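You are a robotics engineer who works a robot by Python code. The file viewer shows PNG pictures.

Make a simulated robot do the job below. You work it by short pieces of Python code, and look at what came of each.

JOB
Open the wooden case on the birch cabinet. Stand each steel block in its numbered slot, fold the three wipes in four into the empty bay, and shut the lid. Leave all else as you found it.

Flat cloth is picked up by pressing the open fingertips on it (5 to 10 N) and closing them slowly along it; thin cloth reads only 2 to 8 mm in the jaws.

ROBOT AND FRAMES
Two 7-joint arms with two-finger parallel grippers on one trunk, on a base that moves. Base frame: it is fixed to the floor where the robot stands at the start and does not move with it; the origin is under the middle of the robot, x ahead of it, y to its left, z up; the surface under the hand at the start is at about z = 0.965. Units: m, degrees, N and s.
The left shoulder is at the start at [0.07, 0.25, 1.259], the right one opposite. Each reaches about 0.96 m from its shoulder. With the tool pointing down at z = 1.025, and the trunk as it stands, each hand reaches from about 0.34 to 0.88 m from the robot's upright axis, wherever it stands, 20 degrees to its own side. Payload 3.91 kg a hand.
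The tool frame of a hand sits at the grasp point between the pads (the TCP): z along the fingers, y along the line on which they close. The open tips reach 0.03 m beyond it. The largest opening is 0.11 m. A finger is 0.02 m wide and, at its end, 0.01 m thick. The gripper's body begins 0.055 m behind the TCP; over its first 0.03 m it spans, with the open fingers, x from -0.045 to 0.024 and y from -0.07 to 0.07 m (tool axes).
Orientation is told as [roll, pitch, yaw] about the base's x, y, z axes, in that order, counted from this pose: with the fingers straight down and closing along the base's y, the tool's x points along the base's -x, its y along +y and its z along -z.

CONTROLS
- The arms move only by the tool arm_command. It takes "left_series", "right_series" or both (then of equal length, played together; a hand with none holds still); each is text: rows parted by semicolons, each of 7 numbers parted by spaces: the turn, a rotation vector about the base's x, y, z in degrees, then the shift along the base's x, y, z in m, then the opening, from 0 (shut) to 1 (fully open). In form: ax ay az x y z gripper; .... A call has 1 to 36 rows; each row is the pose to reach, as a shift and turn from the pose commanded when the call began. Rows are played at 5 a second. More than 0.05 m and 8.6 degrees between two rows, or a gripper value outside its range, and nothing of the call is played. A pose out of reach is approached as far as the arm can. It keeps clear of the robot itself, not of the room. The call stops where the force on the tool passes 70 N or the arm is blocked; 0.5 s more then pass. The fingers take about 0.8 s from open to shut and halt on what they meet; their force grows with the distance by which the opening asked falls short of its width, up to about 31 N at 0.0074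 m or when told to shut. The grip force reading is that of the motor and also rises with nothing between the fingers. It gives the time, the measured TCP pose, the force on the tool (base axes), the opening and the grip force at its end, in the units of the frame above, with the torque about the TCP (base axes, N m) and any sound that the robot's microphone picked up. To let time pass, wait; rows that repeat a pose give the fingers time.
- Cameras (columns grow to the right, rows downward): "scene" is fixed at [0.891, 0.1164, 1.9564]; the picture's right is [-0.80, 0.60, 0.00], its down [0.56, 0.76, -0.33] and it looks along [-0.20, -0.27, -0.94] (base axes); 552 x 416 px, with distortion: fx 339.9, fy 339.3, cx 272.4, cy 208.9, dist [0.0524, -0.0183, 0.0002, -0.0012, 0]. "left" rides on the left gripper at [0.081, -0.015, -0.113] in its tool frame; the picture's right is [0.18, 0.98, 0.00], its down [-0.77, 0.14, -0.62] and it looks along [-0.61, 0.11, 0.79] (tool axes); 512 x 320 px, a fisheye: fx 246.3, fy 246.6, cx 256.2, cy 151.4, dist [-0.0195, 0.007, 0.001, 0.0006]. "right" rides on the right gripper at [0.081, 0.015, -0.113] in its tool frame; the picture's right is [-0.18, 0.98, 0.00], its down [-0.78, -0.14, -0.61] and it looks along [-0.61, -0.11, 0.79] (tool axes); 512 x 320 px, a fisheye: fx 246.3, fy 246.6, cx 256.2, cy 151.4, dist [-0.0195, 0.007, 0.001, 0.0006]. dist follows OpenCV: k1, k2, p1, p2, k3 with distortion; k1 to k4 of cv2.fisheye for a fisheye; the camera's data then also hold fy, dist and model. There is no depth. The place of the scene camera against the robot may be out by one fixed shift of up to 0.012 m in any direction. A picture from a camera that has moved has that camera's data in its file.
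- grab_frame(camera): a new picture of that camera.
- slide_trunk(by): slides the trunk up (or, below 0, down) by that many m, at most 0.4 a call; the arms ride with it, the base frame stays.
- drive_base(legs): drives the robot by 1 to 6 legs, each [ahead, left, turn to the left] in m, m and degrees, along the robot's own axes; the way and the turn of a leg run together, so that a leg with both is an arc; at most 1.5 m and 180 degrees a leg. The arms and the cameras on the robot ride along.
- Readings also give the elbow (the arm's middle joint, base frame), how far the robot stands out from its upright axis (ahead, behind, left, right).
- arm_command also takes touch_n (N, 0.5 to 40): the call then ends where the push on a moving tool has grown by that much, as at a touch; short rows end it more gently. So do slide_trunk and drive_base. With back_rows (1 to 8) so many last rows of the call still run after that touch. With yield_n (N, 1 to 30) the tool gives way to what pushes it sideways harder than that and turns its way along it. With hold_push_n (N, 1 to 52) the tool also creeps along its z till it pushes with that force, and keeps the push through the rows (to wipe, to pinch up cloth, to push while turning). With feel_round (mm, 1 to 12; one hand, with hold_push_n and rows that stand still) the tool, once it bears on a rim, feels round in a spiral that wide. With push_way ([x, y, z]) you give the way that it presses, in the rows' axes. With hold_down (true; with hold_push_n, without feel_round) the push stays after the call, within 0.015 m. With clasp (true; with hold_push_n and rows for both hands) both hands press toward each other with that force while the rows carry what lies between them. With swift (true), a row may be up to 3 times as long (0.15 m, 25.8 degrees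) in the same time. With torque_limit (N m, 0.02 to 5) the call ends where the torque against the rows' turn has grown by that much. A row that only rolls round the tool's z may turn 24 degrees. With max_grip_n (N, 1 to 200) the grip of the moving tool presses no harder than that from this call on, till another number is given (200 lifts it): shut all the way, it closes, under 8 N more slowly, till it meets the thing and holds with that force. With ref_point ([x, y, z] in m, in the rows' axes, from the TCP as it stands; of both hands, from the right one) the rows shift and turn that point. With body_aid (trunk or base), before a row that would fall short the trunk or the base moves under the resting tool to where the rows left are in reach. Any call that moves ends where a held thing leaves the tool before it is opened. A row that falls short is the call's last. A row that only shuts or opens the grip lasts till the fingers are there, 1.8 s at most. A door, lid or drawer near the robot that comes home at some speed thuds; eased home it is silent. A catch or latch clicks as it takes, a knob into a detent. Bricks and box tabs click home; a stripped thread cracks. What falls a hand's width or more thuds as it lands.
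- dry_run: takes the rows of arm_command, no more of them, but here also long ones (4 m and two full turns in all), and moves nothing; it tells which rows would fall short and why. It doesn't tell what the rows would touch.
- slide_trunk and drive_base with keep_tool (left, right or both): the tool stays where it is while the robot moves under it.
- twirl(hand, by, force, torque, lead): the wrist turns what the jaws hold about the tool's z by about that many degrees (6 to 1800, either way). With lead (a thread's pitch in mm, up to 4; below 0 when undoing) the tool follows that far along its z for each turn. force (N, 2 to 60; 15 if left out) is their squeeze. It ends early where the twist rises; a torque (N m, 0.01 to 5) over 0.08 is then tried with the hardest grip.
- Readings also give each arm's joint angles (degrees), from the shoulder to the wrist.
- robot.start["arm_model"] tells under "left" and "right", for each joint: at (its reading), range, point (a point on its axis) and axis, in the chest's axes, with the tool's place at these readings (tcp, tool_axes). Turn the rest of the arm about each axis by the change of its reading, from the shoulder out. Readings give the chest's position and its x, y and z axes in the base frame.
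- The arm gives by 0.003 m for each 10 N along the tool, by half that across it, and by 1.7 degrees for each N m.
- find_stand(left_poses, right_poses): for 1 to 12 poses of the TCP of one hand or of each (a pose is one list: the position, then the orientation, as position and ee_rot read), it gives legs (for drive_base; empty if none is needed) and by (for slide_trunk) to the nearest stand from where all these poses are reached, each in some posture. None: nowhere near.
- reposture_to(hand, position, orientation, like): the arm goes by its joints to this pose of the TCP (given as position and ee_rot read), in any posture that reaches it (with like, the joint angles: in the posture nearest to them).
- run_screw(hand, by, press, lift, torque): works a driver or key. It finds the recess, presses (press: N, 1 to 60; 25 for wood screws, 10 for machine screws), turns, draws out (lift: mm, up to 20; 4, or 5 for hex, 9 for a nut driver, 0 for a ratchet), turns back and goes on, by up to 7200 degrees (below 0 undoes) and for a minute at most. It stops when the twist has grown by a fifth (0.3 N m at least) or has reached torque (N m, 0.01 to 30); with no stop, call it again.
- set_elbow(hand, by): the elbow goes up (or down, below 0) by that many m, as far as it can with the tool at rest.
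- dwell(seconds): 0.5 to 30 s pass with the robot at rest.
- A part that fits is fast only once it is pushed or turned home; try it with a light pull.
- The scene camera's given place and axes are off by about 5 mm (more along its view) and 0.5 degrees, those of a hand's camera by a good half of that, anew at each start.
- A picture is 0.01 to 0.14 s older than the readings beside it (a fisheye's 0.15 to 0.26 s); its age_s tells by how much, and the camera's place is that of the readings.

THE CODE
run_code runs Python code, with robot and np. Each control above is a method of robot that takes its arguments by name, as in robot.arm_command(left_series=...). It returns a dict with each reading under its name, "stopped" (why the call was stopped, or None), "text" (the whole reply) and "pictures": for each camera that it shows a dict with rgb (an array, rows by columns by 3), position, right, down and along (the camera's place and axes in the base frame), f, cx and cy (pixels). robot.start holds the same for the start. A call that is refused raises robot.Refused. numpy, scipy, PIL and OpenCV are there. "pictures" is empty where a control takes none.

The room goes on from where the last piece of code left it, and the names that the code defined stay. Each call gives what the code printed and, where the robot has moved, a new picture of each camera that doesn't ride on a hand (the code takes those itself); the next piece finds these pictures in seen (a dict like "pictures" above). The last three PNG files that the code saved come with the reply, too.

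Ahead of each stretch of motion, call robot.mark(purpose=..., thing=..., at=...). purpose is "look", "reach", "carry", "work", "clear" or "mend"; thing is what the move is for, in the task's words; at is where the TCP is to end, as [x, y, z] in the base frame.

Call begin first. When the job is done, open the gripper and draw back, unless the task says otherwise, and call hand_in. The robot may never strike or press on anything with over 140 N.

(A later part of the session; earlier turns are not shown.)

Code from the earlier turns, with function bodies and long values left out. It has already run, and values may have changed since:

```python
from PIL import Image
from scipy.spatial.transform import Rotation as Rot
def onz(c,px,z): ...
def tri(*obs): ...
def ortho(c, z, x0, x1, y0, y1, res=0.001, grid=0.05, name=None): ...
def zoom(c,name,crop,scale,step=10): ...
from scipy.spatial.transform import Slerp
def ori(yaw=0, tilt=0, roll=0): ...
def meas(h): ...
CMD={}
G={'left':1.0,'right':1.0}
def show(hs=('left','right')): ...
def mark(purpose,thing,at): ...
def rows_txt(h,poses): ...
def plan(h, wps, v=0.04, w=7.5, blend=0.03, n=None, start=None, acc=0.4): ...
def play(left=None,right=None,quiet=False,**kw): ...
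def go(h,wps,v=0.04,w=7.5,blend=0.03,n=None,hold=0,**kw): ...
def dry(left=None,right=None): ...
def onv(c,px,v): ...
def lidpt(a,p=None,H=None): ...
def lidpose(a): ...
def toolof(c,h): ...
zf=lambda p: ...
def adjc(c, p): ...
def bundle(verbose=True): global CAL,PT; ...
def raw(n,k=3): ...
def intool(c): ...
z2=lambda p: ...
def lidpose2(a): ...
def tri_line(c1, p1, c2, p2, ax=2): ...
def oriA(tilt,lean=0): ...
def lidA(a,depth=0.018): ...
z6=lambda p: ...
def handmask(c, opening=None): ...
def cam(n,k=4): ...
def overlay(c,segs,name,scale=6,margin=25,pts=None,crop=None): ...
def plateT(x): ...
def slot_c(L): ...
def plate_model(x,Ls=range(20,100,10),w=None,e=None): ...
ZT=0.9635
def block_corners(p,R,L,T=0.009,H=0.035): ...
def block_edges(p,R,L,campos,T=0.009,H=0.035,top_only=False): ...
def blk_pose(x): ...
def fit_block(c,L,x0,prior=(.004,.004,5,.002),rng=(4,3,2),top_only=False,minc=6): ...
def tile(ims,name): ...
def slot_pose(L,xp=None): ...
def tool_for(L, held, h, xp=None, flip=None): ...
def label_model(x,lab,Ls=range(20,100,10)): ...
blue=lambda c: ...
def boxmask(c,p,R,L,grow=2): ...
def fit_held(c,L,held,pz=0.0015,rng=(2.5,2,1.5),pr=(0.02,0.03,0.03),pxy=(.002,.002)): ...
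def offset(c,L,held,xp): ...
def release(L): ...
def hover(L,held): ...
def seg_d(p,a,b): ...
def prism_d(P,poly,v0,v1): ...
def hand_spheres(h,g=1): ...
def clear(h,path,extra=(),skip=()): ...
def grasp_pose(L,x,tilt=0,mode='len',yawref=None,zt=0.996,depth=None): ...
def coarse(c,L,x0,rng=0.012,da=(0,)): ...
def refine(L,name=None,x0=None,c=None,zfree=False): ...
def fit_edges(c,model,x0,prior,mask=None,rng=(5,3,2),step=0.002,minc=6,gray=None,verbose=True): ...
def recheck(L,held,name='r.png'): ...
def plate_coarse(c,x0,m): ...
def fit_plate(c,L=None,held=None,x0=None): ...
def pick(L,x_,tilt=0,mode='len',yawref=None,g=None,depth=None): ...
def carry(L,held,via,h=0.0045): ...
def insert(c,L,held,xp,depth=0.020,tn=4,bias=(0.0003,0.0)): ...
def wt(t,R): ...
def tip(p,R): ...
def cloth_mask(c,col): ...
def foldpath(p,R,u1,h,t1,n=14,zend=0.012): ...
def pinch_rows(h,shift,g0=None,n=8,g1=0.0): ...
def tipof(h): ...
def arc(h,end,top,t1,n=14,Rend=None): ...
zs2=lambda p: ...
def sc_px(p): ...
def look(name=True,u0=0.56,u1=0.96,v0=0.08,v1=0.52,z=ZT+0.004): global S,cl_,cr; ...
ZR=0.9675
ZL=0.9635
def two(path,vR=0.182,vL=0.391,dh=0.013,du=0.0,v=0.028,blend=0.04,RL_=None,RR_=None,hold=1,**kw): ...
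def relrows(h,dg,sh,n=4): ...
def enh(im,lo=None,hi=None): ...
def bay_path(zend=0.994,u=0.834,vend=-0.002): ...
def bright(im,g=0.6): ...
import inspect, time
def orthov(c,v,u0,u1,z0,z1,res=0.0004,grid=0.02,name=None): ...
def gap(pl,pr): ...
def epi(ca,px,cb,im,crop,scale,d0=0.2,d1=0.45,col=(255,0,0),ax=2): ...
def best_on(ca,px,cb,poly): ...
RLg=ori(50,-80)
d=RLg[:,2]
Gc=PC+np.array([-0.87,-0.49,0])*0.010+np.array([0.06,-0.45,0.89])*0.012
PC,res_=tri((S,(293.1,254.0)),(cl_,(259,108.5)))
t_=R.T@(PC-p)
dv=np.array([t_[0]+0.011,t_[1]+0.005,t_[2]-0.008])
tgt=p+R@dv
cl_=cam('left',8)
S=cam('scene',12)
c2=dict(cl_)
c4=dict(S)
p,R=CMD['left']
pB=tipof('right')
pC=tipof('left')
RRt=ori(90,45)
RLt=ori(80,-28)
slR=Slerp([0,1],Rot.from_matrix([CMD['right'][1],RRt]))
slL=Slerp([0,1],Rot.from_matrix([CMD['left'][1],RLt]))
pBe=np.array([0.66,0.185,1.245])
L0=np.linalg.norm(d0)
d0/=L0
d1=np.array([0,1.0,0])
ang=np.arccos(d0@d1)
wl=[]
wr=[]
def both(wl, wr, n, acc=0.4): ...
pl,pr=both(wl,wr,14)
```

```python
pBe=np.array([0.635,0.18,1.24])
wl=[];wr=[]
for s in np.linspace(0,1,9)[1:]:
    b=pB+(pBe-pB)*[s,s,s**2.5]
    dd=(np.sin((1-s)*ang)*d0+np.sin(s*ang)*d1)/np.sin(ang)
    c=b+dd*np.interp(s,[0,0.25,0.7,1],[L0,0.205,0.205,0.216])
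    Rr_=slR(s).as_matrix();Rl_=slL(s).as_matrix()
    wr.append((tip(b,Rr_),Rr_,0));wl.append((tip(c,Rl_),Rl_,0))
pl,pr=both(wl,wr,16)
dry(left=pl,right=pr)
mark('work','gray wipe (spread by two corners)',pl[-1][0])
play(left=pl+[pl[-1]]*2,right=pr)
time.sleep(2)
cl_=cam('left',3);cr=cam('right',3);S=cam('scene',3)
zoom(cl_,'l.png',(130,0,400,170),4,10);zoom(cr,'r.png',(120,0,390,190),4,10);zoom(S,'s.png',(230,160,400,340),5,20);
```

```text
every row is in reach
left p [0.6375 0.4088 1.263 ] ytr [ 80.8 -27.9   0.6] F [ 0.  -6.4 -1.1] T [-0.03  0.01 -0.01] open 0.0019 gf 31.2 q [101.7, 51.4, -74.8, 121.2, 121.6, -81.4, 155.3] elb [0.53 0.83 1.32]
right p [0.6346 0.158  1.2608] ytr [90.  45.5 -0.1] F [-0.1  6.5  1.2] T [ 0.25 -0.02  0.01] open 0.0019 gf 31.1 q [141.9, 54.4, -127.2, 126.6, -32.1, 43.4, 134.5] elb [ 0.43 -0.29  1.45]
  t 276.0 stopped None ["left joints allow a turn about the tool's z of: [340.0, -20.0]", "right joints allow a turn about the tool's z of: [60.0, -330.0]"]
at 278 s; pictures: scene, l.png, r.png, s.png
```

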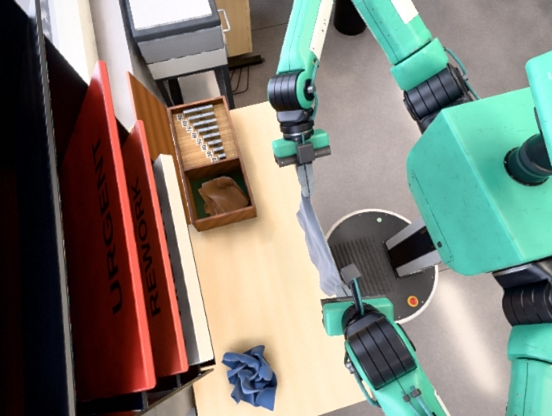

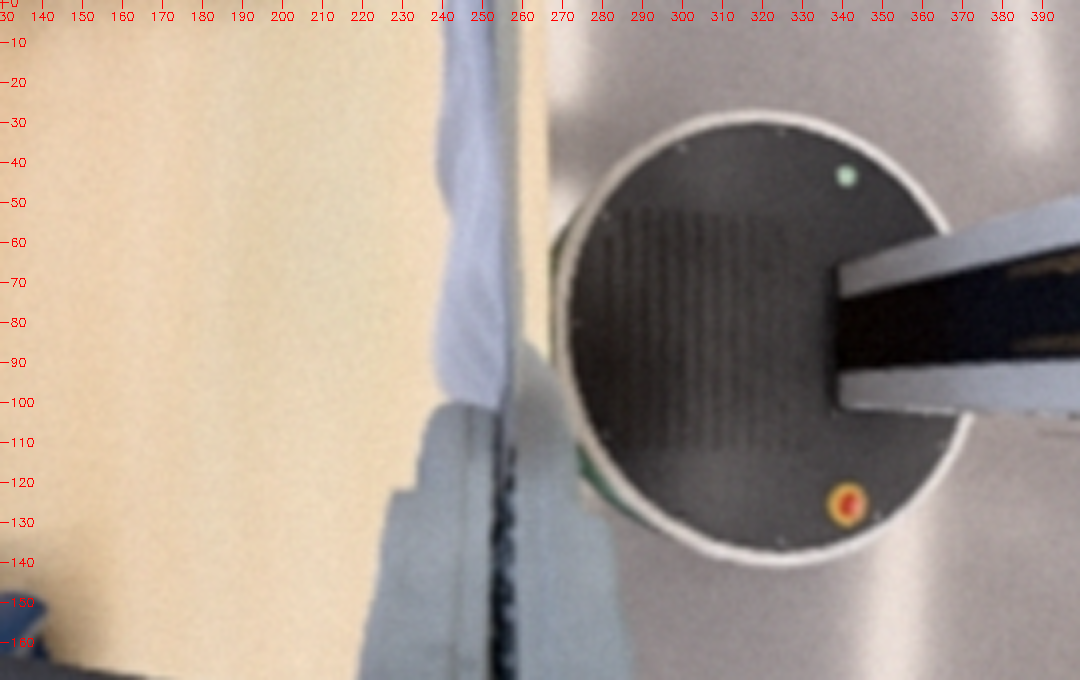

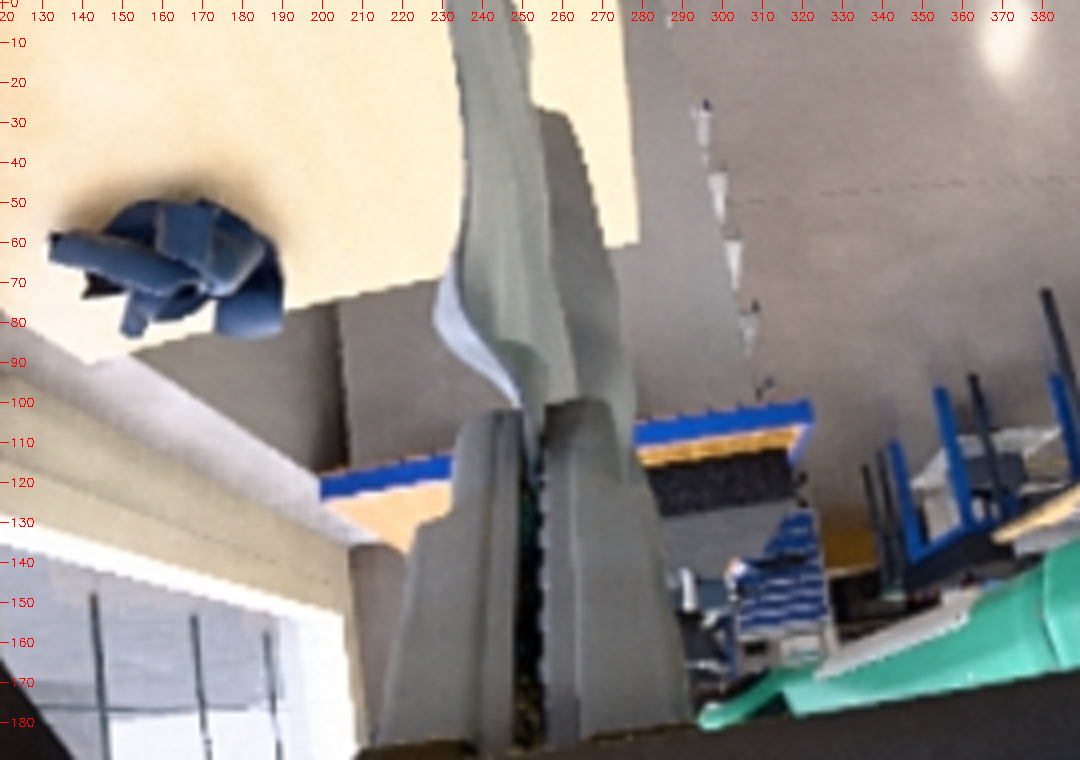

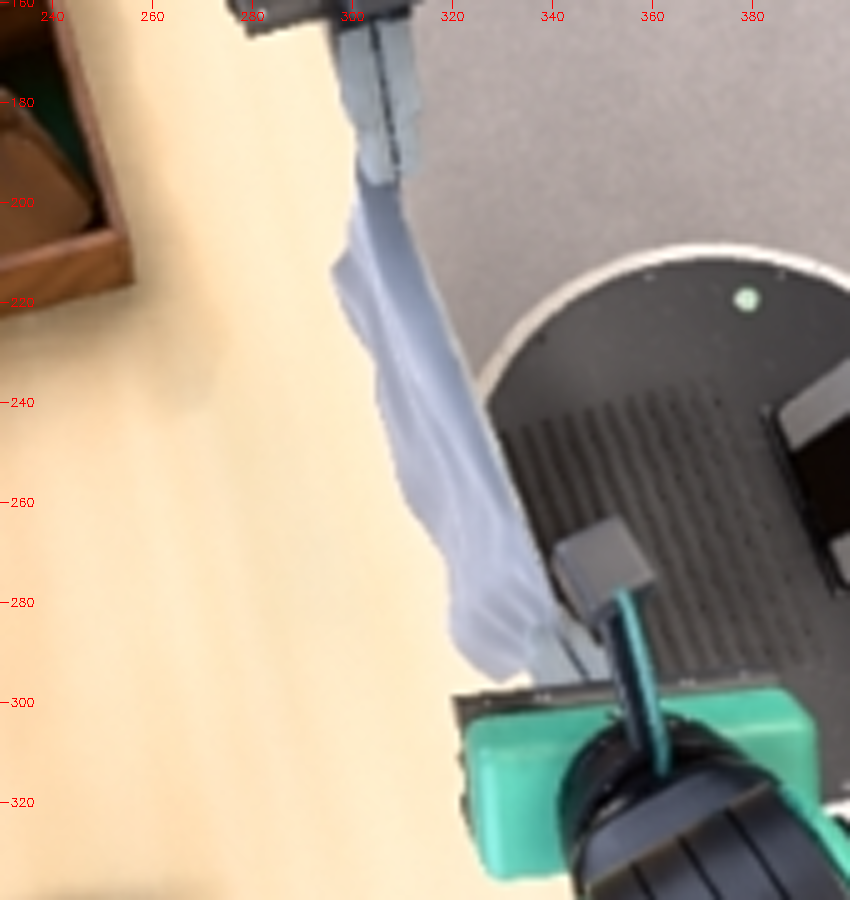

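```python
RLt=CMD['left'][1];RRt=CMD['right'][1]
def lay(pts,vR,vL,RLb,RRb):
    wl=[];wr=[]
    for q in pts:
        u,h,t=q[:3]
        Rl_=wt(t,RLb if len(q)<4 else q[3]);Rr_=wt(t,RRb if len(q)<5 else q[4])
        wl.append((tip([u,vL,ZL+h],Rl_),Rl_,0));wr.append((tip([u,vR,ZR+h],Rr_),Rr_,0))
    return wl,wr
def pair(wl,wr,v=0.03,blend=0.04,w=7.5):
    n=max(len(plan('left',wl,v,w,blend)),len(plan('right',wr,v,w,blend)))
    return plan('left',wl,v,w,blend,n=n),plan('right',wr,v,w,blend,n=n)
for t1,t2 in ((50,30),(45,20),(40,10)):
    wl,wr=lay([(0.76,0.27,t1*0.75),(0.855,0.25,t1),(0.85,0.225,t1),(0.74,0.125,(t1+t2)/2),(0.632,0.025,t2)],0.183,0.393,RLt,RRt)
    pl,pr=pair(wl,wr)
    print(t1,t2);dry(left=pl,right=pr);clear('left',pl);clear('right',pr)
```

```text
50 30
every row is in reach
left 20 rows; clearance {'rack': (0.026, 8, (-0.043, -0.07, -0.057)), 'top': (0.053, 19, (-0.043, 0.07, -0.057))}
right 20 rows; clearance {'rack': (0.029, 8, (0.022, -0.07, -0.057)), 'case': (0.052, 14, (0.081, 0.015, -0.113)), 'top': (0.032, 19, (0.081, 0.015, -0.113))}
45 20
every row is in reach
left 20 rows; clearance {'rack': (0.017, 8, (-0.043, -0.07, -0.057))}
right 20 rows; clearance {'rack': (0.021, 8, (0.022, -0.07, -0.057)), 'case': (0.052, 17, (0.022, -0.07, -0.057)), 'top': (0.038, 19, (0.081, 0.015, -0.113))}
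40 10
every row is in reach
left 19 rows; clearance {'rack': (0.011, 7, (-0.043, -0.07, -0.057))}
right 19 rows; clearance {'rack': (0.016, 7, (0.022, -0.07, -0.057)), 'case': (0.039, 16, (0.022, -0.07, -0.057)), 'top': (0.042, 18, (0.081, 0.015, -0.113))}
at 278 s; pictures: scene
```

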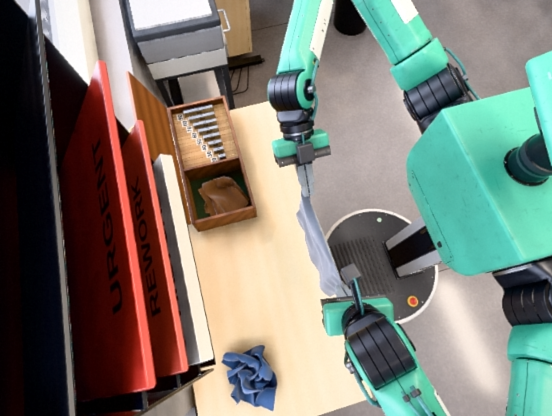

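```python
wl,wr=lay([(0.76,0.272,38),(0.85,0.255,52)],0.183,0.393,RLt,RRt)
pl,pr=pair(wl,wr,v=0.026)
clear('left',pl);clear('right',pr)
mark('work','gray wipe (lay it flat)',tip([0.632,0.183,ZR+0.025],wt(30,RRt)))
play(left=pl+[pl[-1]],right=pr,quiet=True)
wl,wr=lay([(0.838,0.222,52),(0.79,0.172,47),(0.70,0.085,37),(0.632,0.025,30)],0.183,0.393,RLt,RRt)
pl,pr=pair(wl,wr,v=0.022)
clear('left',pl);clear('right',pr)
play(left=pl+[pl[-1]]*2,right=pr)
look(True,0.56,0.96,0.08,0.52)
```

```text
left 10 rows; clearance {'rack': (0.027, 9, (-0.043, -0.07, -0.057))}
right 10 rows; clearance {'rack': (0.03, 9, (0.022, -0.07, -0.057))}
left 16 rows; clearance {'rack': (0.032, 0, (-0.043, -0.07, -0.057)), 'top': (0.053, 15, (-0.043, 0.07, -0.057))}
right 16 rows; clearance {'rack': (0.034, 0, (0.022, -0.07, -0.057)), 'case': (0.051, 8, (0.081, 0.015, -0.113)), 'top': (0.032, 15, (0.081, 0.015, -0.113))}
left p [0.6214 0.4069 1.0094] ytr [ 67.5 -19.6 -31.1] F [-0.  -2.2 -0.2] T [ 0.01 -0.05  0.02] open 0.0019 gf 31.3 q [72.7, 58.5, -92.4, 141.5, 48.4, -56.8, 164.4] elb [0.49 0.86 1.19]
right p [0.6216 0.1594 1.0113] ytr [117.   37.6 -39.6] F [-0.4  2.3  0.3] T [ 0.06 -0.06  0.01] open 0.0019 gf 31.5 q [61.3, 65.0, -86.4, 138.9, -131.2, 33.7, 160.8] elb [ 0.44 -0.32  1.17]
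  t 285.0 stopped None ["left joints allow a turn about the tool's z of: [360.0, -10.0]", "right joints allow a turn about the tool's z of: [70.0, -360.0]"]
at 285 s; pictures: scene, s.png, l.png, r.png
```

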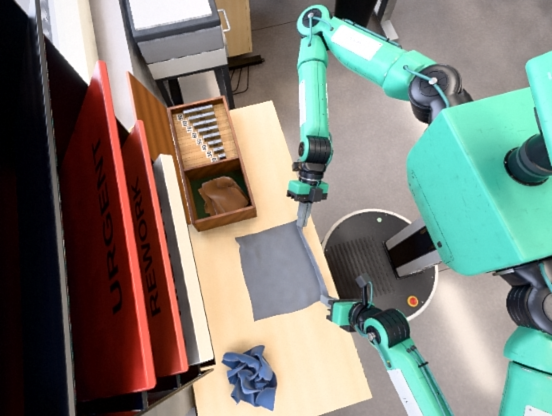

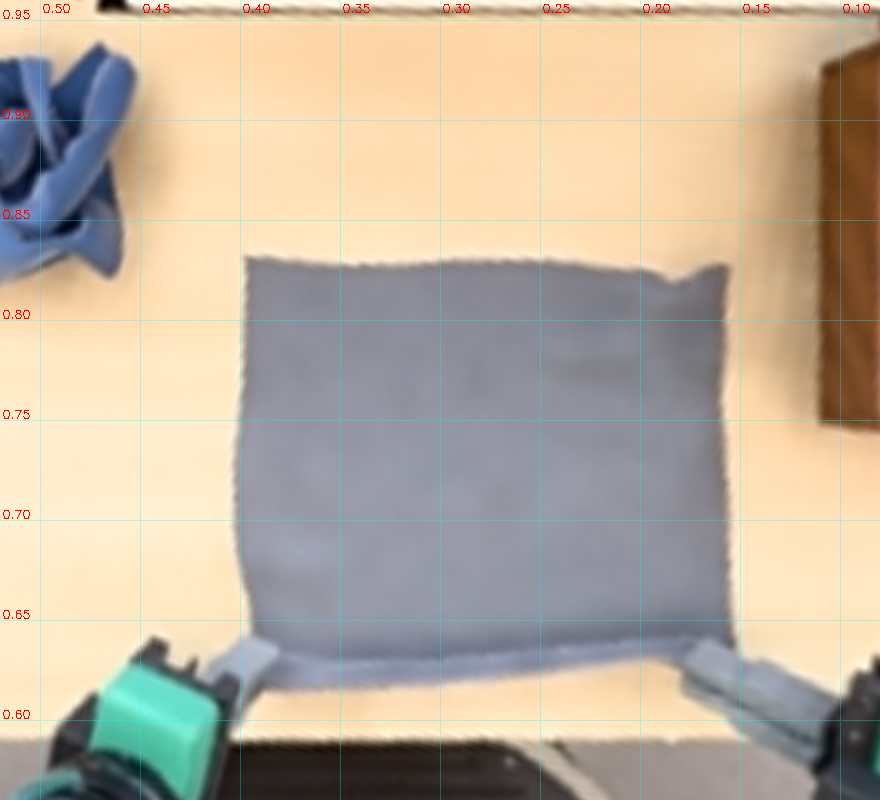

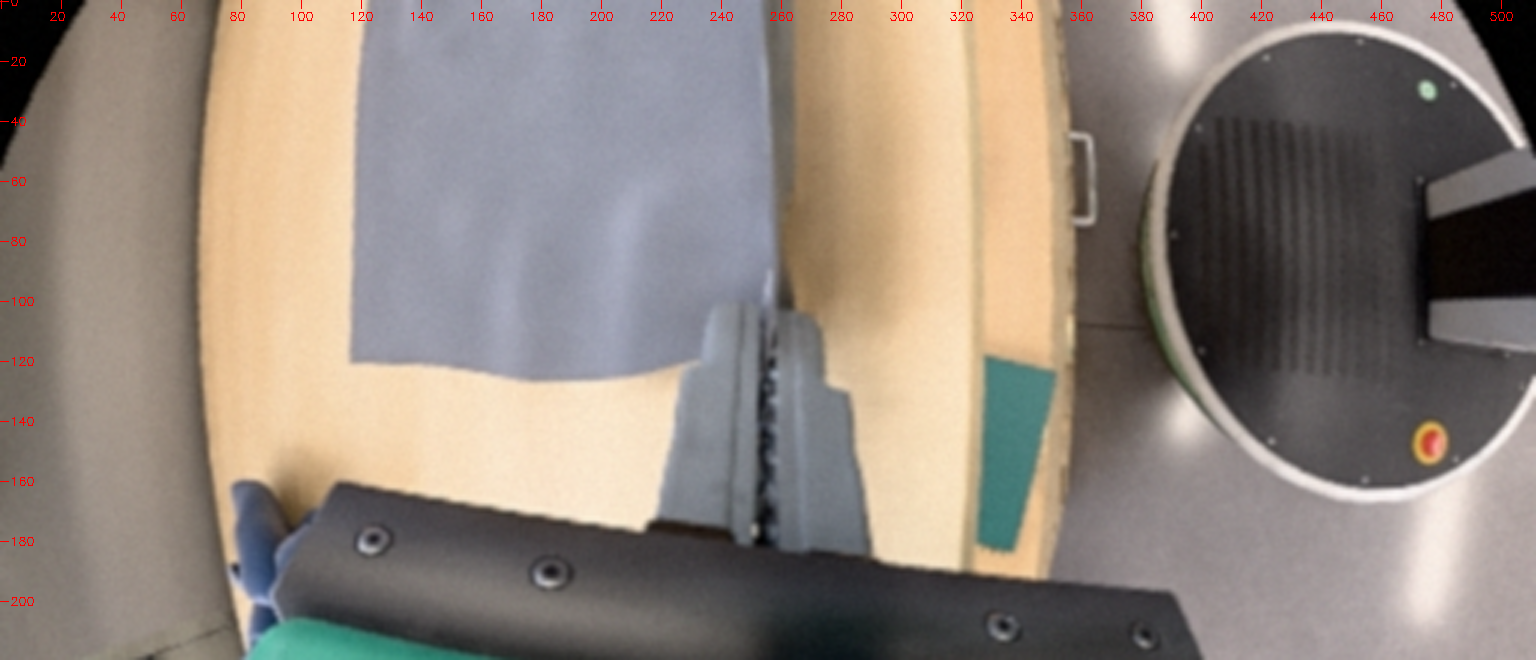

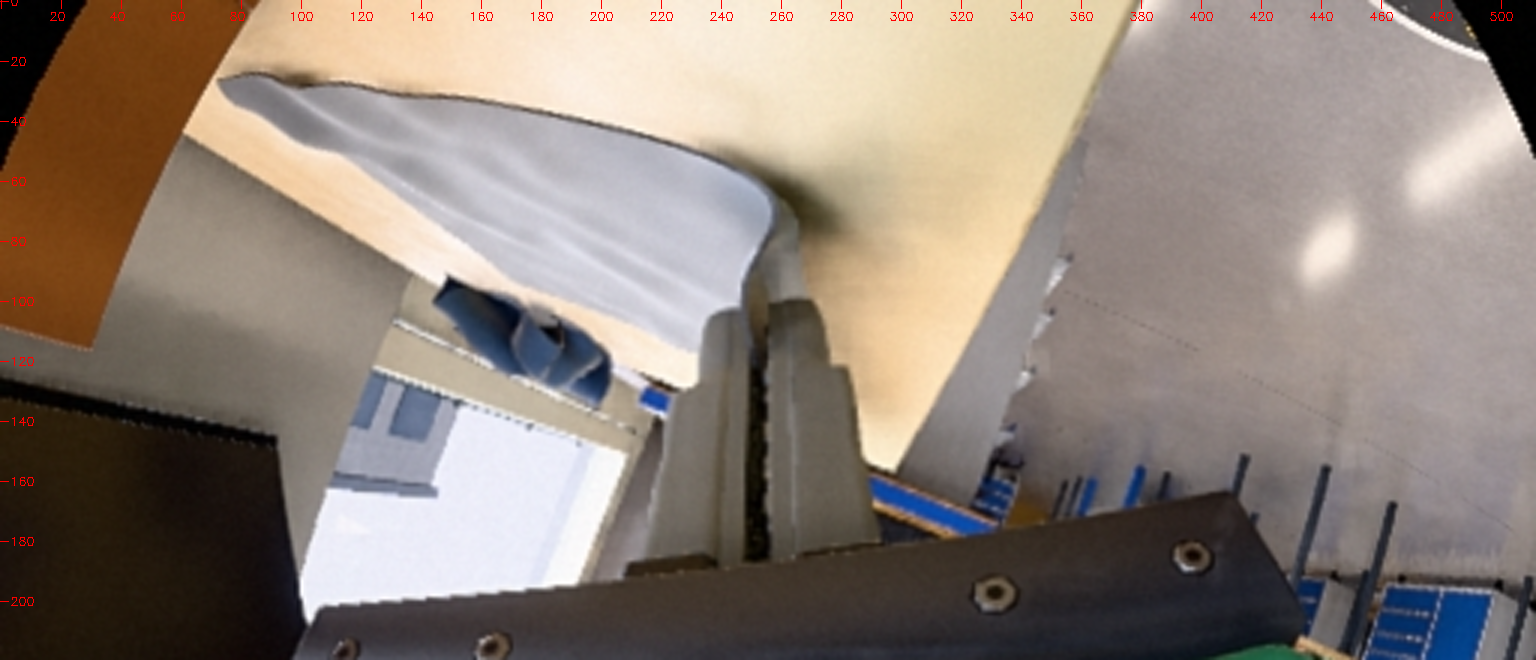

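```python
RLm=ori(84,-6);RRm=ori(90,5)
Ra_=wt(30,RLt);Rb_=wt(30,RRt)
wl=[(tip([0.612,0.391,ZL+0.020],Ra_),Ra_,0.0),(tip([0.606,0.393,ZL+0.020],Ra_),Ra_,0.28,0.004)]
wr=[(tip([0.612,0.185,ZR+0.022],Rb_),Rb_,0.0),(tip([0.606,0.183,ZR+0.022],Rb_),Rb_,0.28,0.004)]
pl,pr=pair(wl,wr,v=0.012,blend=0)
Ra2=wt(24,ori(80,-24));Rb2=wt(24,ori(90,37))
wl2=[(tip([0.604,0.415,ZL+0.055],Ra2),Ra2,0.40),(tip([0.66,0.40,ZL+0.065],wt(8,RLm)),wt(8,RLm),0.48),(tip([0.705,0.384,ZL+0.04],RLm),RLm,0.48)]
wr2=[(tip([0.604,0.158,ZR+0.055],Rb2),Rb2,0.40),(tip([0.66,0.17,ZR+0.065],wt(8,ori(90,15))),wt(8,ori(90,15)),0.48),(tip([0.705,0.176,ZR+0.04],RRm),RRm,0.48)]
n=max(len(plan('left',wl2,0.025,start=pl[-1])),len(plan('right',wr2,0.025,start=pr[-1])))
pl+=plan('left',wl2,0.025,start=pl[-1],n=n);pr+=plan('right',wr2,0.025,start=pr[-1],n=n)
dry(left=pl,right=pr);clear('left',pl);clear('right',pr);gap(pl,pr)
```

```text
left hand would fall short: row 4, 5, 6, 7 (row 4: joint 4 at its end (1 is at the shoulder); short by 0.005 m and 0.0 degrees; another posture of the arm reaches the last pose; with body_aid the robot looks for a place from which the rows are in reach)
left 14 rows; clearance {'top': (0.054, 0, (-0.043, 0.07, -0.057))}
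right 14 rows; clearance {'case': (0.053, 13, (0.022, -0.07, -0.057)), 'top': (0.03, 1, (0.081, 0.015, -0.113))}
hand gap (np.float64(0.056), 13, (0.081, -0.015, -0.113), (-0.045, 0, -0.11)) tips [0.209, 0.207, 0.207, 0.209, 0.21, 0.22, 0.243, 0.248, 0.245, 0.237, 0.231, 0.221, 0.212, 0.208]
at 285 s; pictures: scene
```

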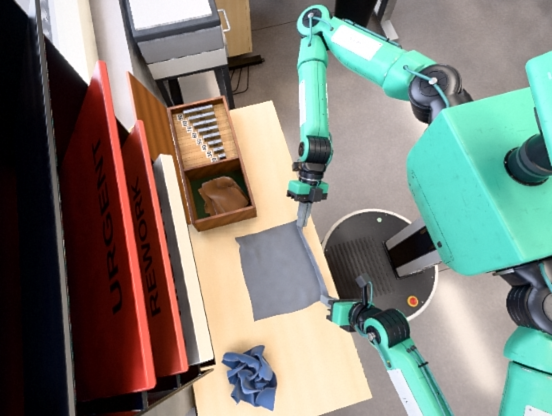

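```python
Ra_=wt(23,RLt);Rb_=wt(28,RRt)
wl=[(tip([0.613,0.391,ZL+0.020],Ra_),Ra_,0.0),(tip([0.608,0.393,ZL+0.020],Ra_),Ra_,0.28,0.004)]
wr=[(tip([0.613,0.185,ZR+0.022],Rb_),Rb_,0.0),(tip([0.608,0.183,ZR+0.022],Rb_),Rb_,0.28,0.004)]
pl,pr=pair(wl,wr,v=0.012,blend=0)
Ra2=wt(17,ori(80,-24));Rb2=wt(22,ori(90,37))
wl2=[(tip([0.608,0.415,ZL+0.055],Ra2),Ra2,0.40),(tip([0.66,0.40,ZL+0.065],wt(6,RLm)),wt(6,RLm),0.48),(tip([0.705,0.384,ZL+0.04],RLm),RLm,0.48)]
wr2=[(tip([0.608,0.158,ZR+0.055],Rb2),Rb2,0.40),(tip([0.66,0.17,ZR+0.065],wt(8,ori(90,15))),wt(8,ori(90,15)),0.48),(tip([0.705,0.176,ZR+0.04],RRm),RRm,0.48)]
n=max(len(plan('left',wl2,0.025,start=pl[-1])),len(plan('right',wr2,0.025,start=pr[-1])))
pl2=plan('left',wl2,0.025,start=pl[-1],n=n);pr2=plan('right',wr2,0.025,start=pr[-1],n=n)
dry(left=pl+pl2,right=pr+pr2)
mark('clear','gray wipe (let the edge down)',pr[-1][0])
play(left=pl+[pl[-1]],right=pr,quiet=True)
mark('reach','gray wipe (middle line)',tip([0.705,0.176,ZR],RRm))
play(left=pl2+[pl2[-1]],right=pr2)
look(True,0.54,0.94,0.08,0.52)
```

```text
every row is in reach
left p [0.7048 0.388  1.03  ] ytr [84.5 -6.   0.2] F [-0.2  0.5  0.1] T [-0.07 -0.03 -0.01] open 0.0533 gf 0.1 q [85.9, 38.6, -91.5, 115.1, 87.3, -82.0, 161.1] elb [0.6  0.76 1.24]
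right p [0.705  0.1724 1.0376] ytr [90.1  4.8  0.1] F [-0.1 -0.1 -0.1] T [ 0.01 -0.02 -0.02] open 0.0521 gf 0.0 q [82.9, 37.6, -86.8, 115.0, -94.6, 86.7, 166.8] elb [ 0.6  -0.2   1.22]
  t 289.9 stopped None ["left joints allow a turn about the tool's z of: [330.0, -10.0]", "right joints allow a turn about the tool's z of: [0.0, -330.0]"]
at 290 s; pictures: scene, s.png, l.png, r.png
```

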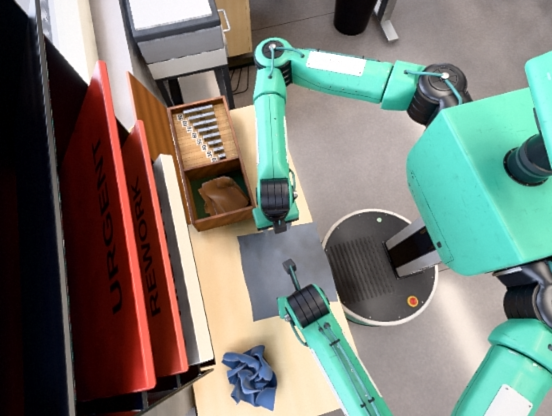

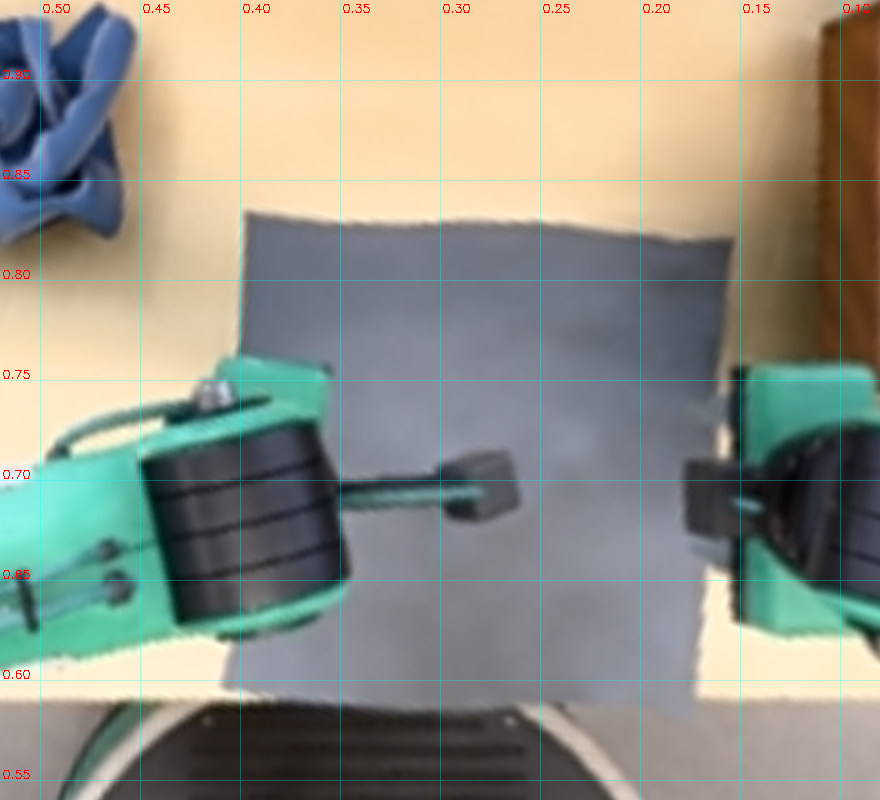

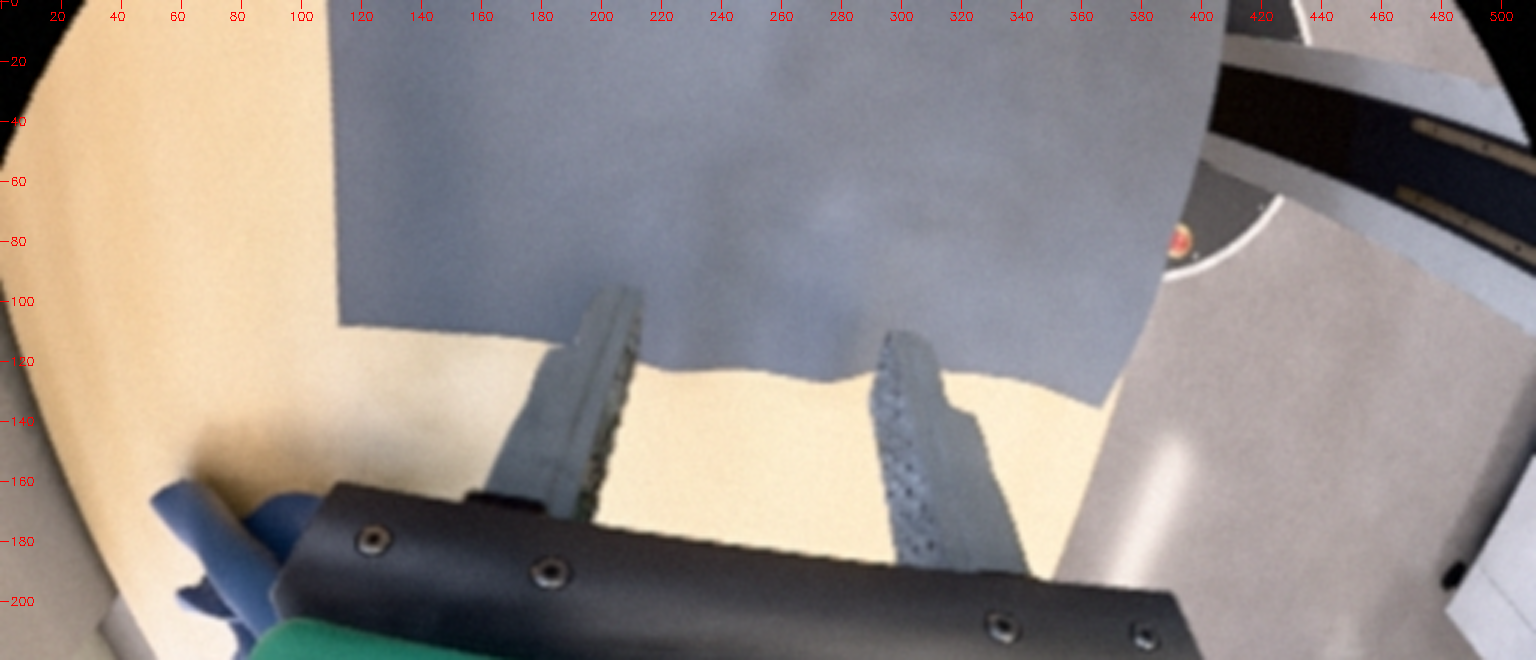

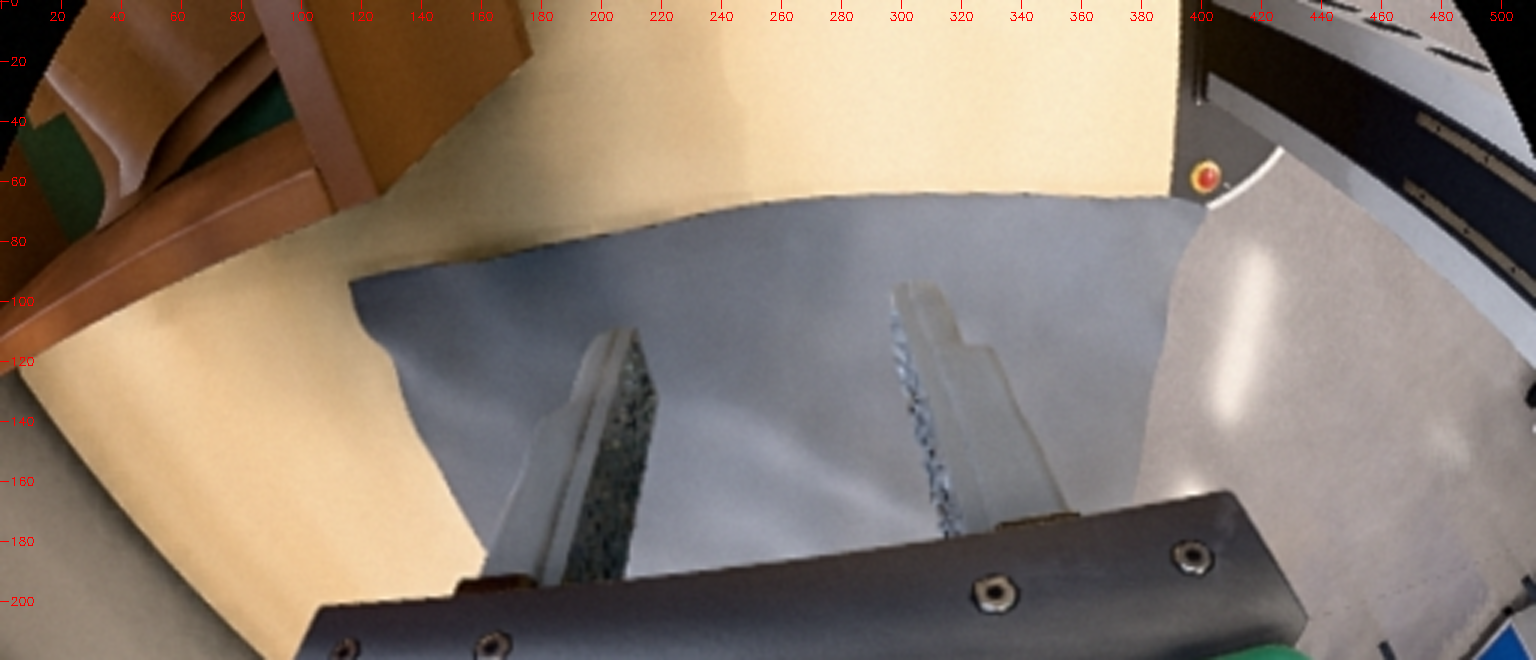

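```python
zc=ZT+0.003
a=onz(cl_,(112.8,107.8),zc);b=onz(cl_,(366.5,135.2),zc);print('left',a,b,(a+b)/2,np.linalg.norm(a-b),'edge',[onz(cl_,p_,zc).round(4) for p_ in [(225,123),(250,123),(275,127)]])
zc=ZT+0.006
a=onz(cr,(116.3,93.5),zc);b=onz(cr,(402,69),zc-0.002);print('right',a,b,(a+b)/2,np.linalg.norm(a-b),'edge',[onz(cr,p_,zc).round(4) for p_ in [(225,72),(250,68),(290,64)]])
i1=ortho(cl_,ZT+0.003,0.56,0.86,0.30,0.44,res=0.0004,grid=0.02);i2=ortho(cr,ZT+0.006,0.56,0.86,0.12,0.26,res=0.0004,grid=0.02)
Image.fromarray(np.hstack([i1,i2])).save('s.png')
```

```text
left [0.8295 0.3976 0.9665] [0.5976 0.4101 0.9665] [0.7136 0.4039 0.9665] 0.23225688325999155 edge [array([0.726 , 0.4087, 0.9665]), array([0.7052, 0.4074, 0.9665]), array([0.684 , 0.4095, 0.9665])]
right [0.8195 0.1523 0.9695] [0.5802 0.1738 0.9675] [0.6999 0.1631 0.9685] 0.24026289525714192 edge [array([0.7239, 0.1579, 0.9695]), array([0.7053, 0.1584, 0.9695]), array([0.6761, 0.1601, 0.9695])]
at 290 s; pictures: s.png
```

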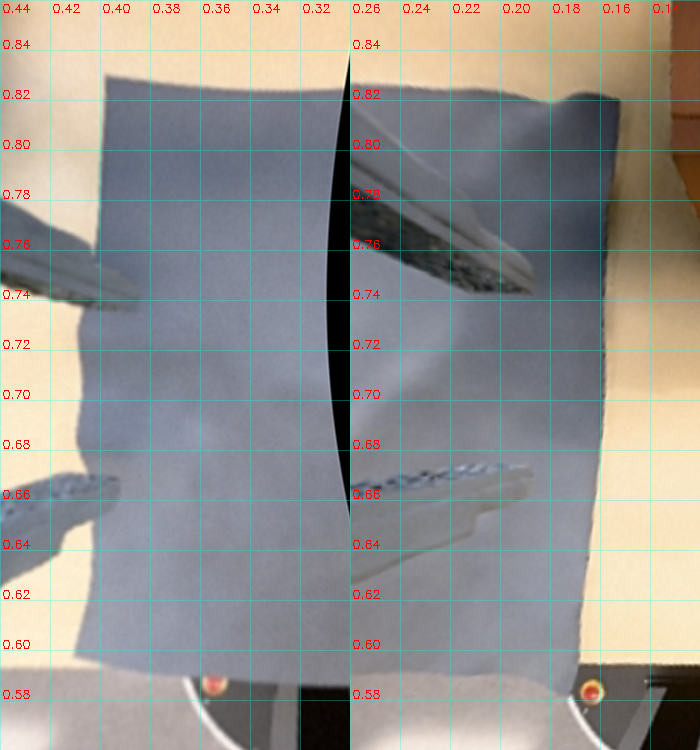

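```python
RLm=ori(85,-5);RRm=ori(92,4)
PL=np.array([0.7115,0.383,ZL+0.0045]);PR=np.array([0.7012,0.182,ZR+0.0045])
wl=[(tip(PL+[0,0,0.012],RLm),RLm,0.48),(tip(PL,RLm),RLm,0.48,0.008)];wr=[(tip(PR+[0,0,0.012],RRm),RRm,0.48),(tip(PR,RRm),RRm,0.48,0.008)]
pl,pr=pair(wl,wr,v=0.016,blend=0.005)
# also test the fold that follows
def shiftpath(pts,dl=0.002):
    a=[(tip([q[0]+0.000,PL[1]+dl,ZL+q[1]],RLm),RLm,0) for q in pts];b=[(tip([q[0],PR[1]-dl,ZR+q[1]],RRm),RRm,0) for q in pts];return a,b
a,b=shiftpath([(0.70,0.07),(0.675,0.115),(0.705,0.075),(0.78,0.014)])
dry(left=pl+a,right=pr+b);clear('right',pr+b);gap(pl,pr)
play(left=pl+[pl[-1]],right=pr)
```

```text
every row is in reach
right 9 rows; clearance {'case': (0.042, 8, (0.081, 0.015, -0.113))}
hand gap (np.float64(0.046), 4, (0.081, -0.015, -0.113), (-0.045, 0, -0.11)) tips [0.207, 0.203, 0.201, 0.201, 0.201]
left p [0.7113 0.3864 0.9964] ytr [85.3 -5.2  0. ] F [-0.8  0.4  5.1] T [ 0.01  0.04 -0.01] open 0.0533 gf 0.0 q [83.1, 37.5, -93.3, 113.1, 83.4, -80.3, 161.4] elb [0.6  0.76 1.22]
right p [0.7017 0.1787 1.0018] ytr [91.8  3.7  0.2] F [0.1 0.  0.3] T [-0.01 -0.    0.  ] open 0.0521 gf 0.0 q [80.1, 36.1, -89.1, 114.1, -98.4, 85.2, 165.9] elb [ 0.6  -0.19  1.2 ]
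  t 291.1 stopped None ["left joints allow a turn about the tool's z of: [330.0, -10.0]", "right joints allow a turn about the tool's z of: [10.0, -330.0]"]
at 291 s; pictures: scene
```

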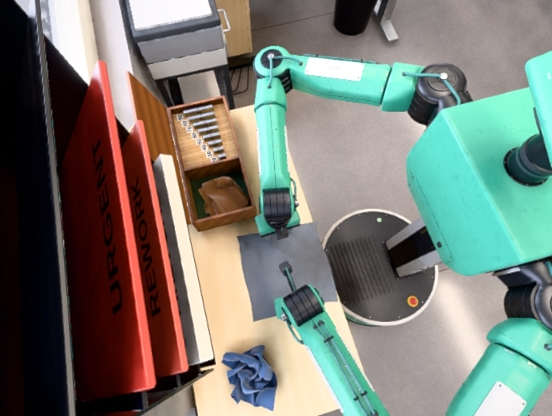

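```python
st=lambda h,n: [(CMD[h][0],CMD[h][1],G[h])]*n
play(left=st('left',4),right=st('right',4),hold_push_n=8)
```

```text
left p [0.7112 0.3863 0.9963] ytr [85.3 -5.1  0. ] F [-0.3  0.7  9.2] T [ 0.02  0.03 -0.02] open 0.0533 gf 0.2 q [83.0, 37.5, -93.3, 112.9, 83.4, -80.3, 161.2] elb [0.6  0.76 1.22]
right p [0.7013 0.179  0.9989] ytr [91.8  3.6 -0.2] F [-0.9 -0.9  9. ] T [-0.09 -0.14 -0.05] open 0.0521 gf 0.1 q [79.8, 36.1, -89.3, 114.0, -99.1, 84.9, 165.9] elb [ 0.6  -0.19  1.2 ]
  t 292.1 stopped None ["left joints allow a turn about the tool's z of: [330.0, -10.0]", "right joints allow a turn about the tool's z of: [10.0, -330.0]"]
at 292 s; pictures: scene
```

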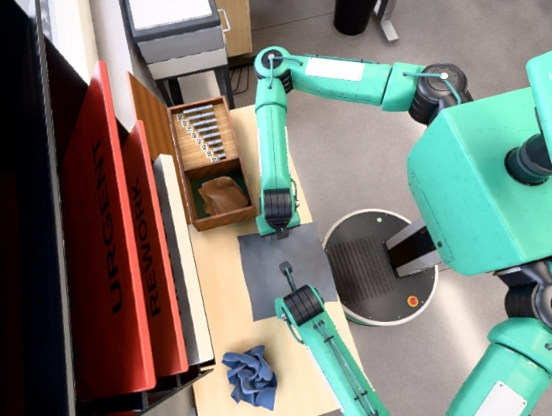

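```python
play(left=pinch_rows('left',[0,0,0],n=6)+[(CMD['left'][0],CMD['left'][1],0)],right=pinch_rows('right',[0,0,0],n=6)+[(CMD['right'][0],CMD['right'][1],0)],hold_push_n=8)
look(True,0.54,0.94,0.08,0.52)
```

```text
left p [0.7118 0.386  0.9965] ytr [85.3 -4.8 -0.1] F [-0.4 -0.6  5.9] T [-0.   -0.04 -0.01] open 0.0034 gf 12.4 q [83.0, 37.3, -93.1, 112.8, 83.3, -80.8, 161.4] elb [0.6  0.76 1.22]
right p [0.7018 0.1791 0.9989] ytr [92.2  4.1 -0.2] F [-0.3  0.8  9.3] T [-0.05 -0.01 -0.02] open 0.0025 gf 31.1 q [79.6, 36.3, -89.0, 114.1, -99.1, 84.7, 165.4] elb [ 0.6  -0.19  1.2 ]
  t 299.9 stopped None ["left joints allow a turn about the tool's z of: [330.0, -10.0]", "right joints allow a turn about the tool's z of: [10.0, -330.0]"]
at 300 s; pictures: scene, s.png, l.png, r.png
```

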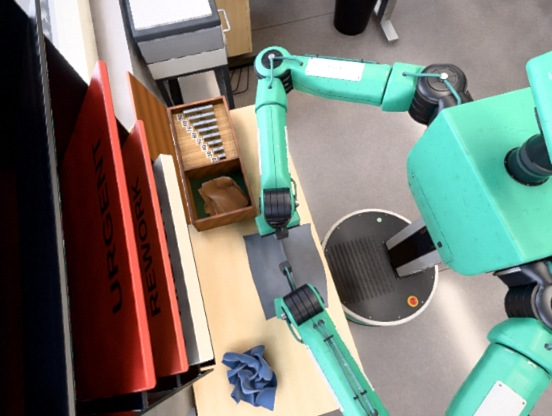

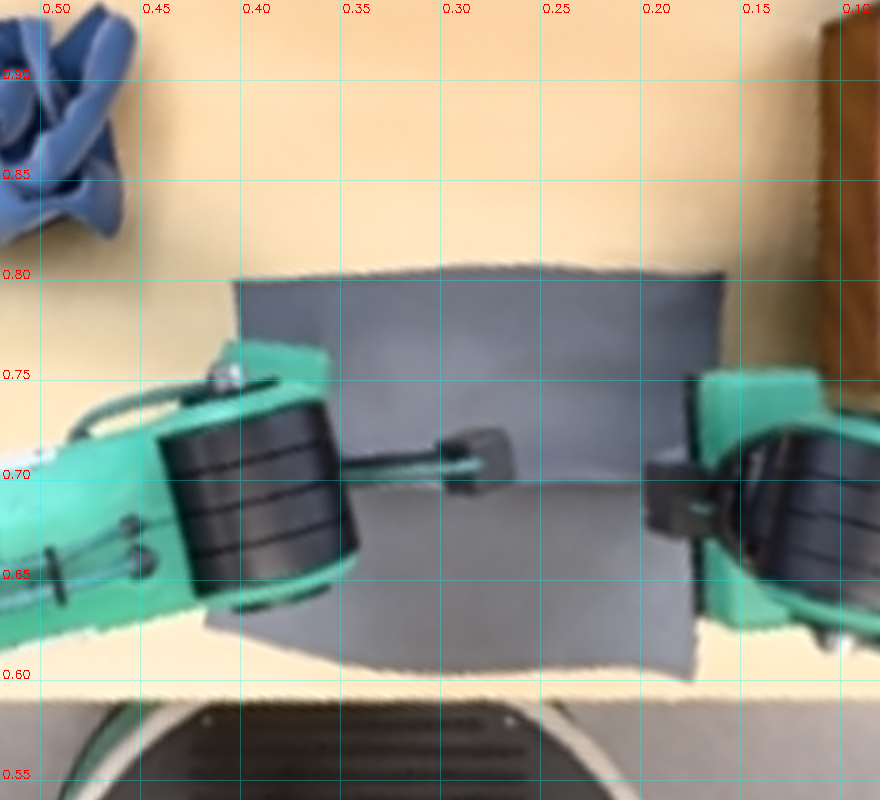

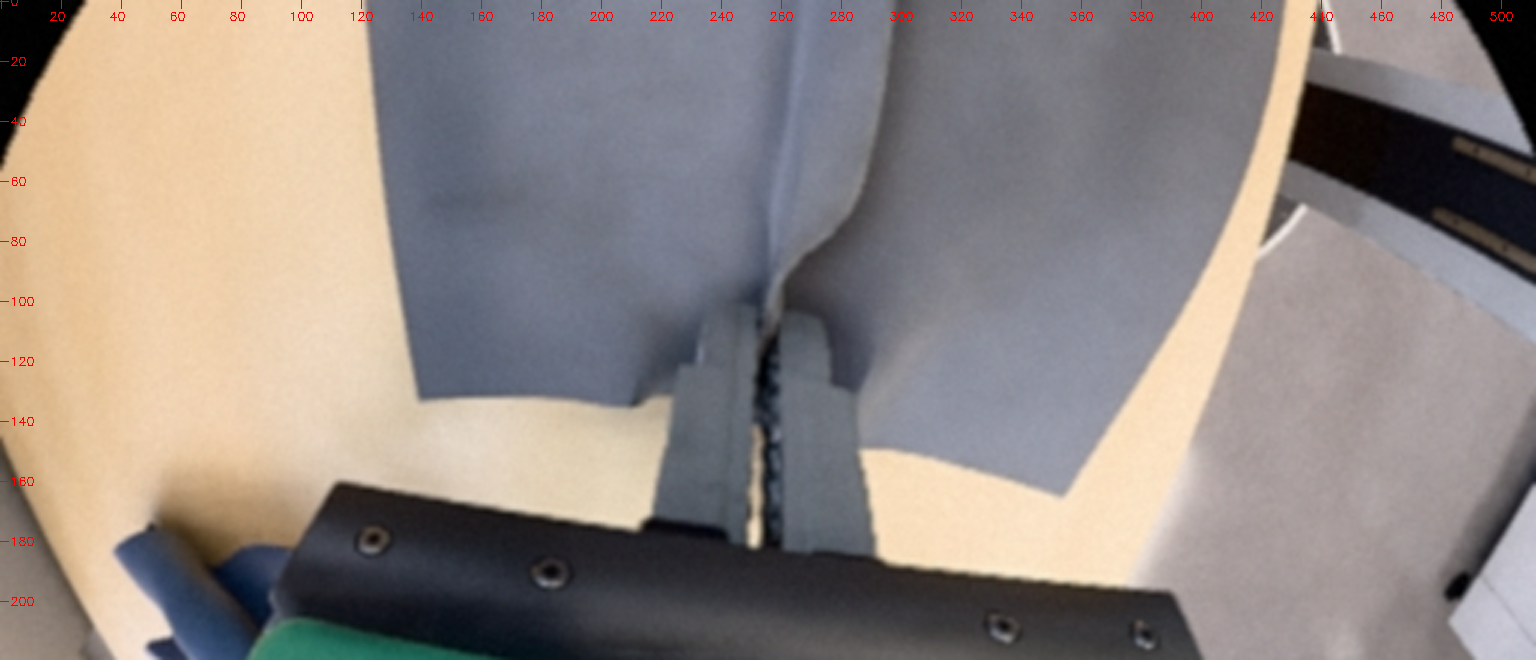

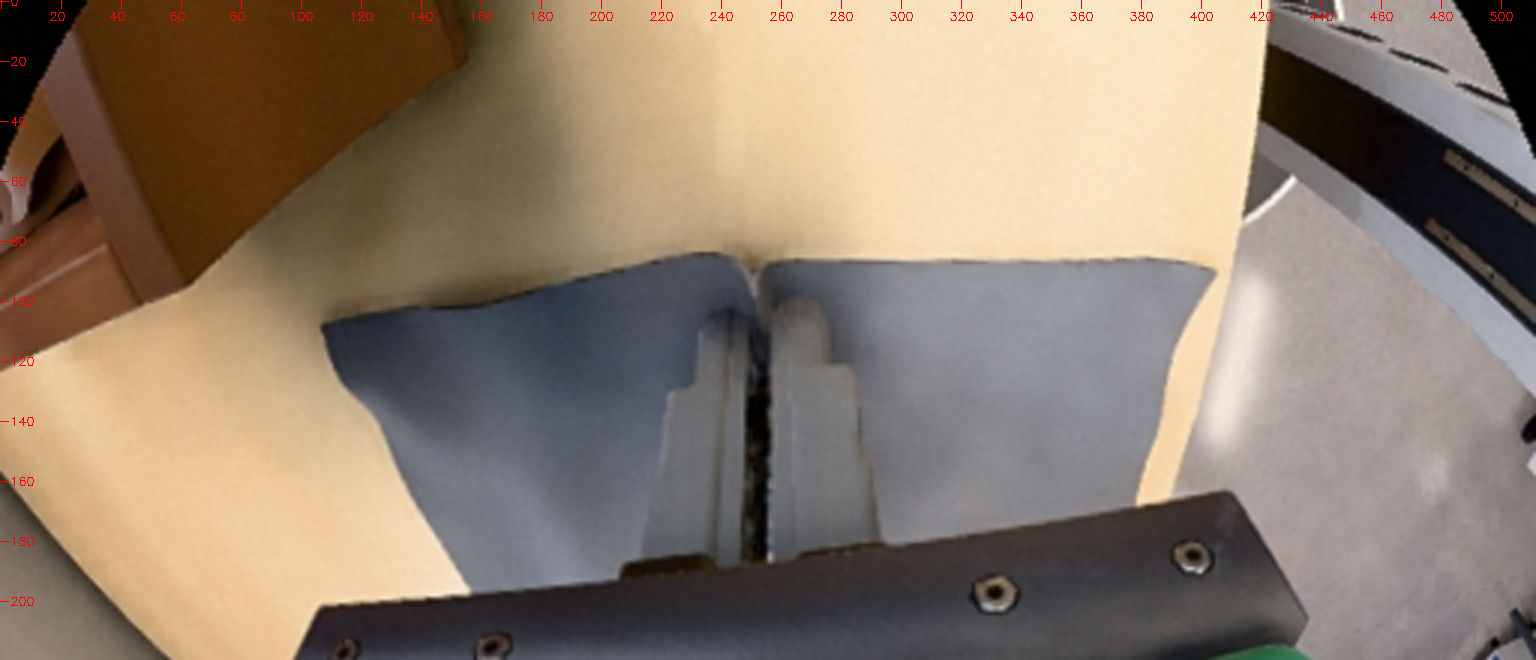

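```python
def hp(pts,vL,vR,RL_,RR_,dz=0.0,duL=0.0):
    a=[];b=[]
    for q in pts:
        t=q[2] if len(q)>2 else 0
        Rl_=wt(t,RL_);Rr_=wt(t,RR_)
        a.append((tip([q[0]+duL,vL,ZL+q[1]+dz],Rl_),Rl_,0));b.append((tip([q[0],vR,ZR+q[1]],Rr_),Rr_,0))
    return a,b
vL_,vR_=0.3855,0.1795
wl,wr=hp([(0.702,0.06),(0.68,0.125)],vL_,vR_,RLm,RRm,dz=0.003,duL=0.004)
pl,pr=pair(wl,wr,v=0.022)
dry(left=pl,right=pr)
mark('work','gray wipe (first fold)',tip([0.78,vR_,ZR+0.014],RRm))
play(left=pl+[pl[-1]]*2,right=pr)
look(True,0.54,0.94,0.08,0.52)
```

```text
every row is in reach
left p [0.6838 0.3883 1.1187] ytr [85.3 -5.4  0.2] F [-0.5 -2.3 -0.1] T [-0.07 -0.05  0.  ] open 0.0034 gf 13.0 q [92.8, 39.1, -85.5, 118.7, 96.2, -89.2, 165.4] elb [0.6  0.77 1.28]
right p [0.68   0.1773 1.1192] ytr [92.   3.8  0.2] F [0.3 2.3 0.2] T [ 0.1   0.02 -0.01] open 0.0025 gf 30.8 q [89.0, 36.8, -81.0, 118.6, -86.0, 94.1, 169.7] elb [ 0.6  -0.19  1.26]
  t 302.0 stopped None ["left joints allow a turn about the tool's z of: [330.0, -10.0]", "right joints allow a turn about the tool's z of: [0.0, -340.0]"]
at 304 s; pictures: scene, s.png, l.png, r.png
```

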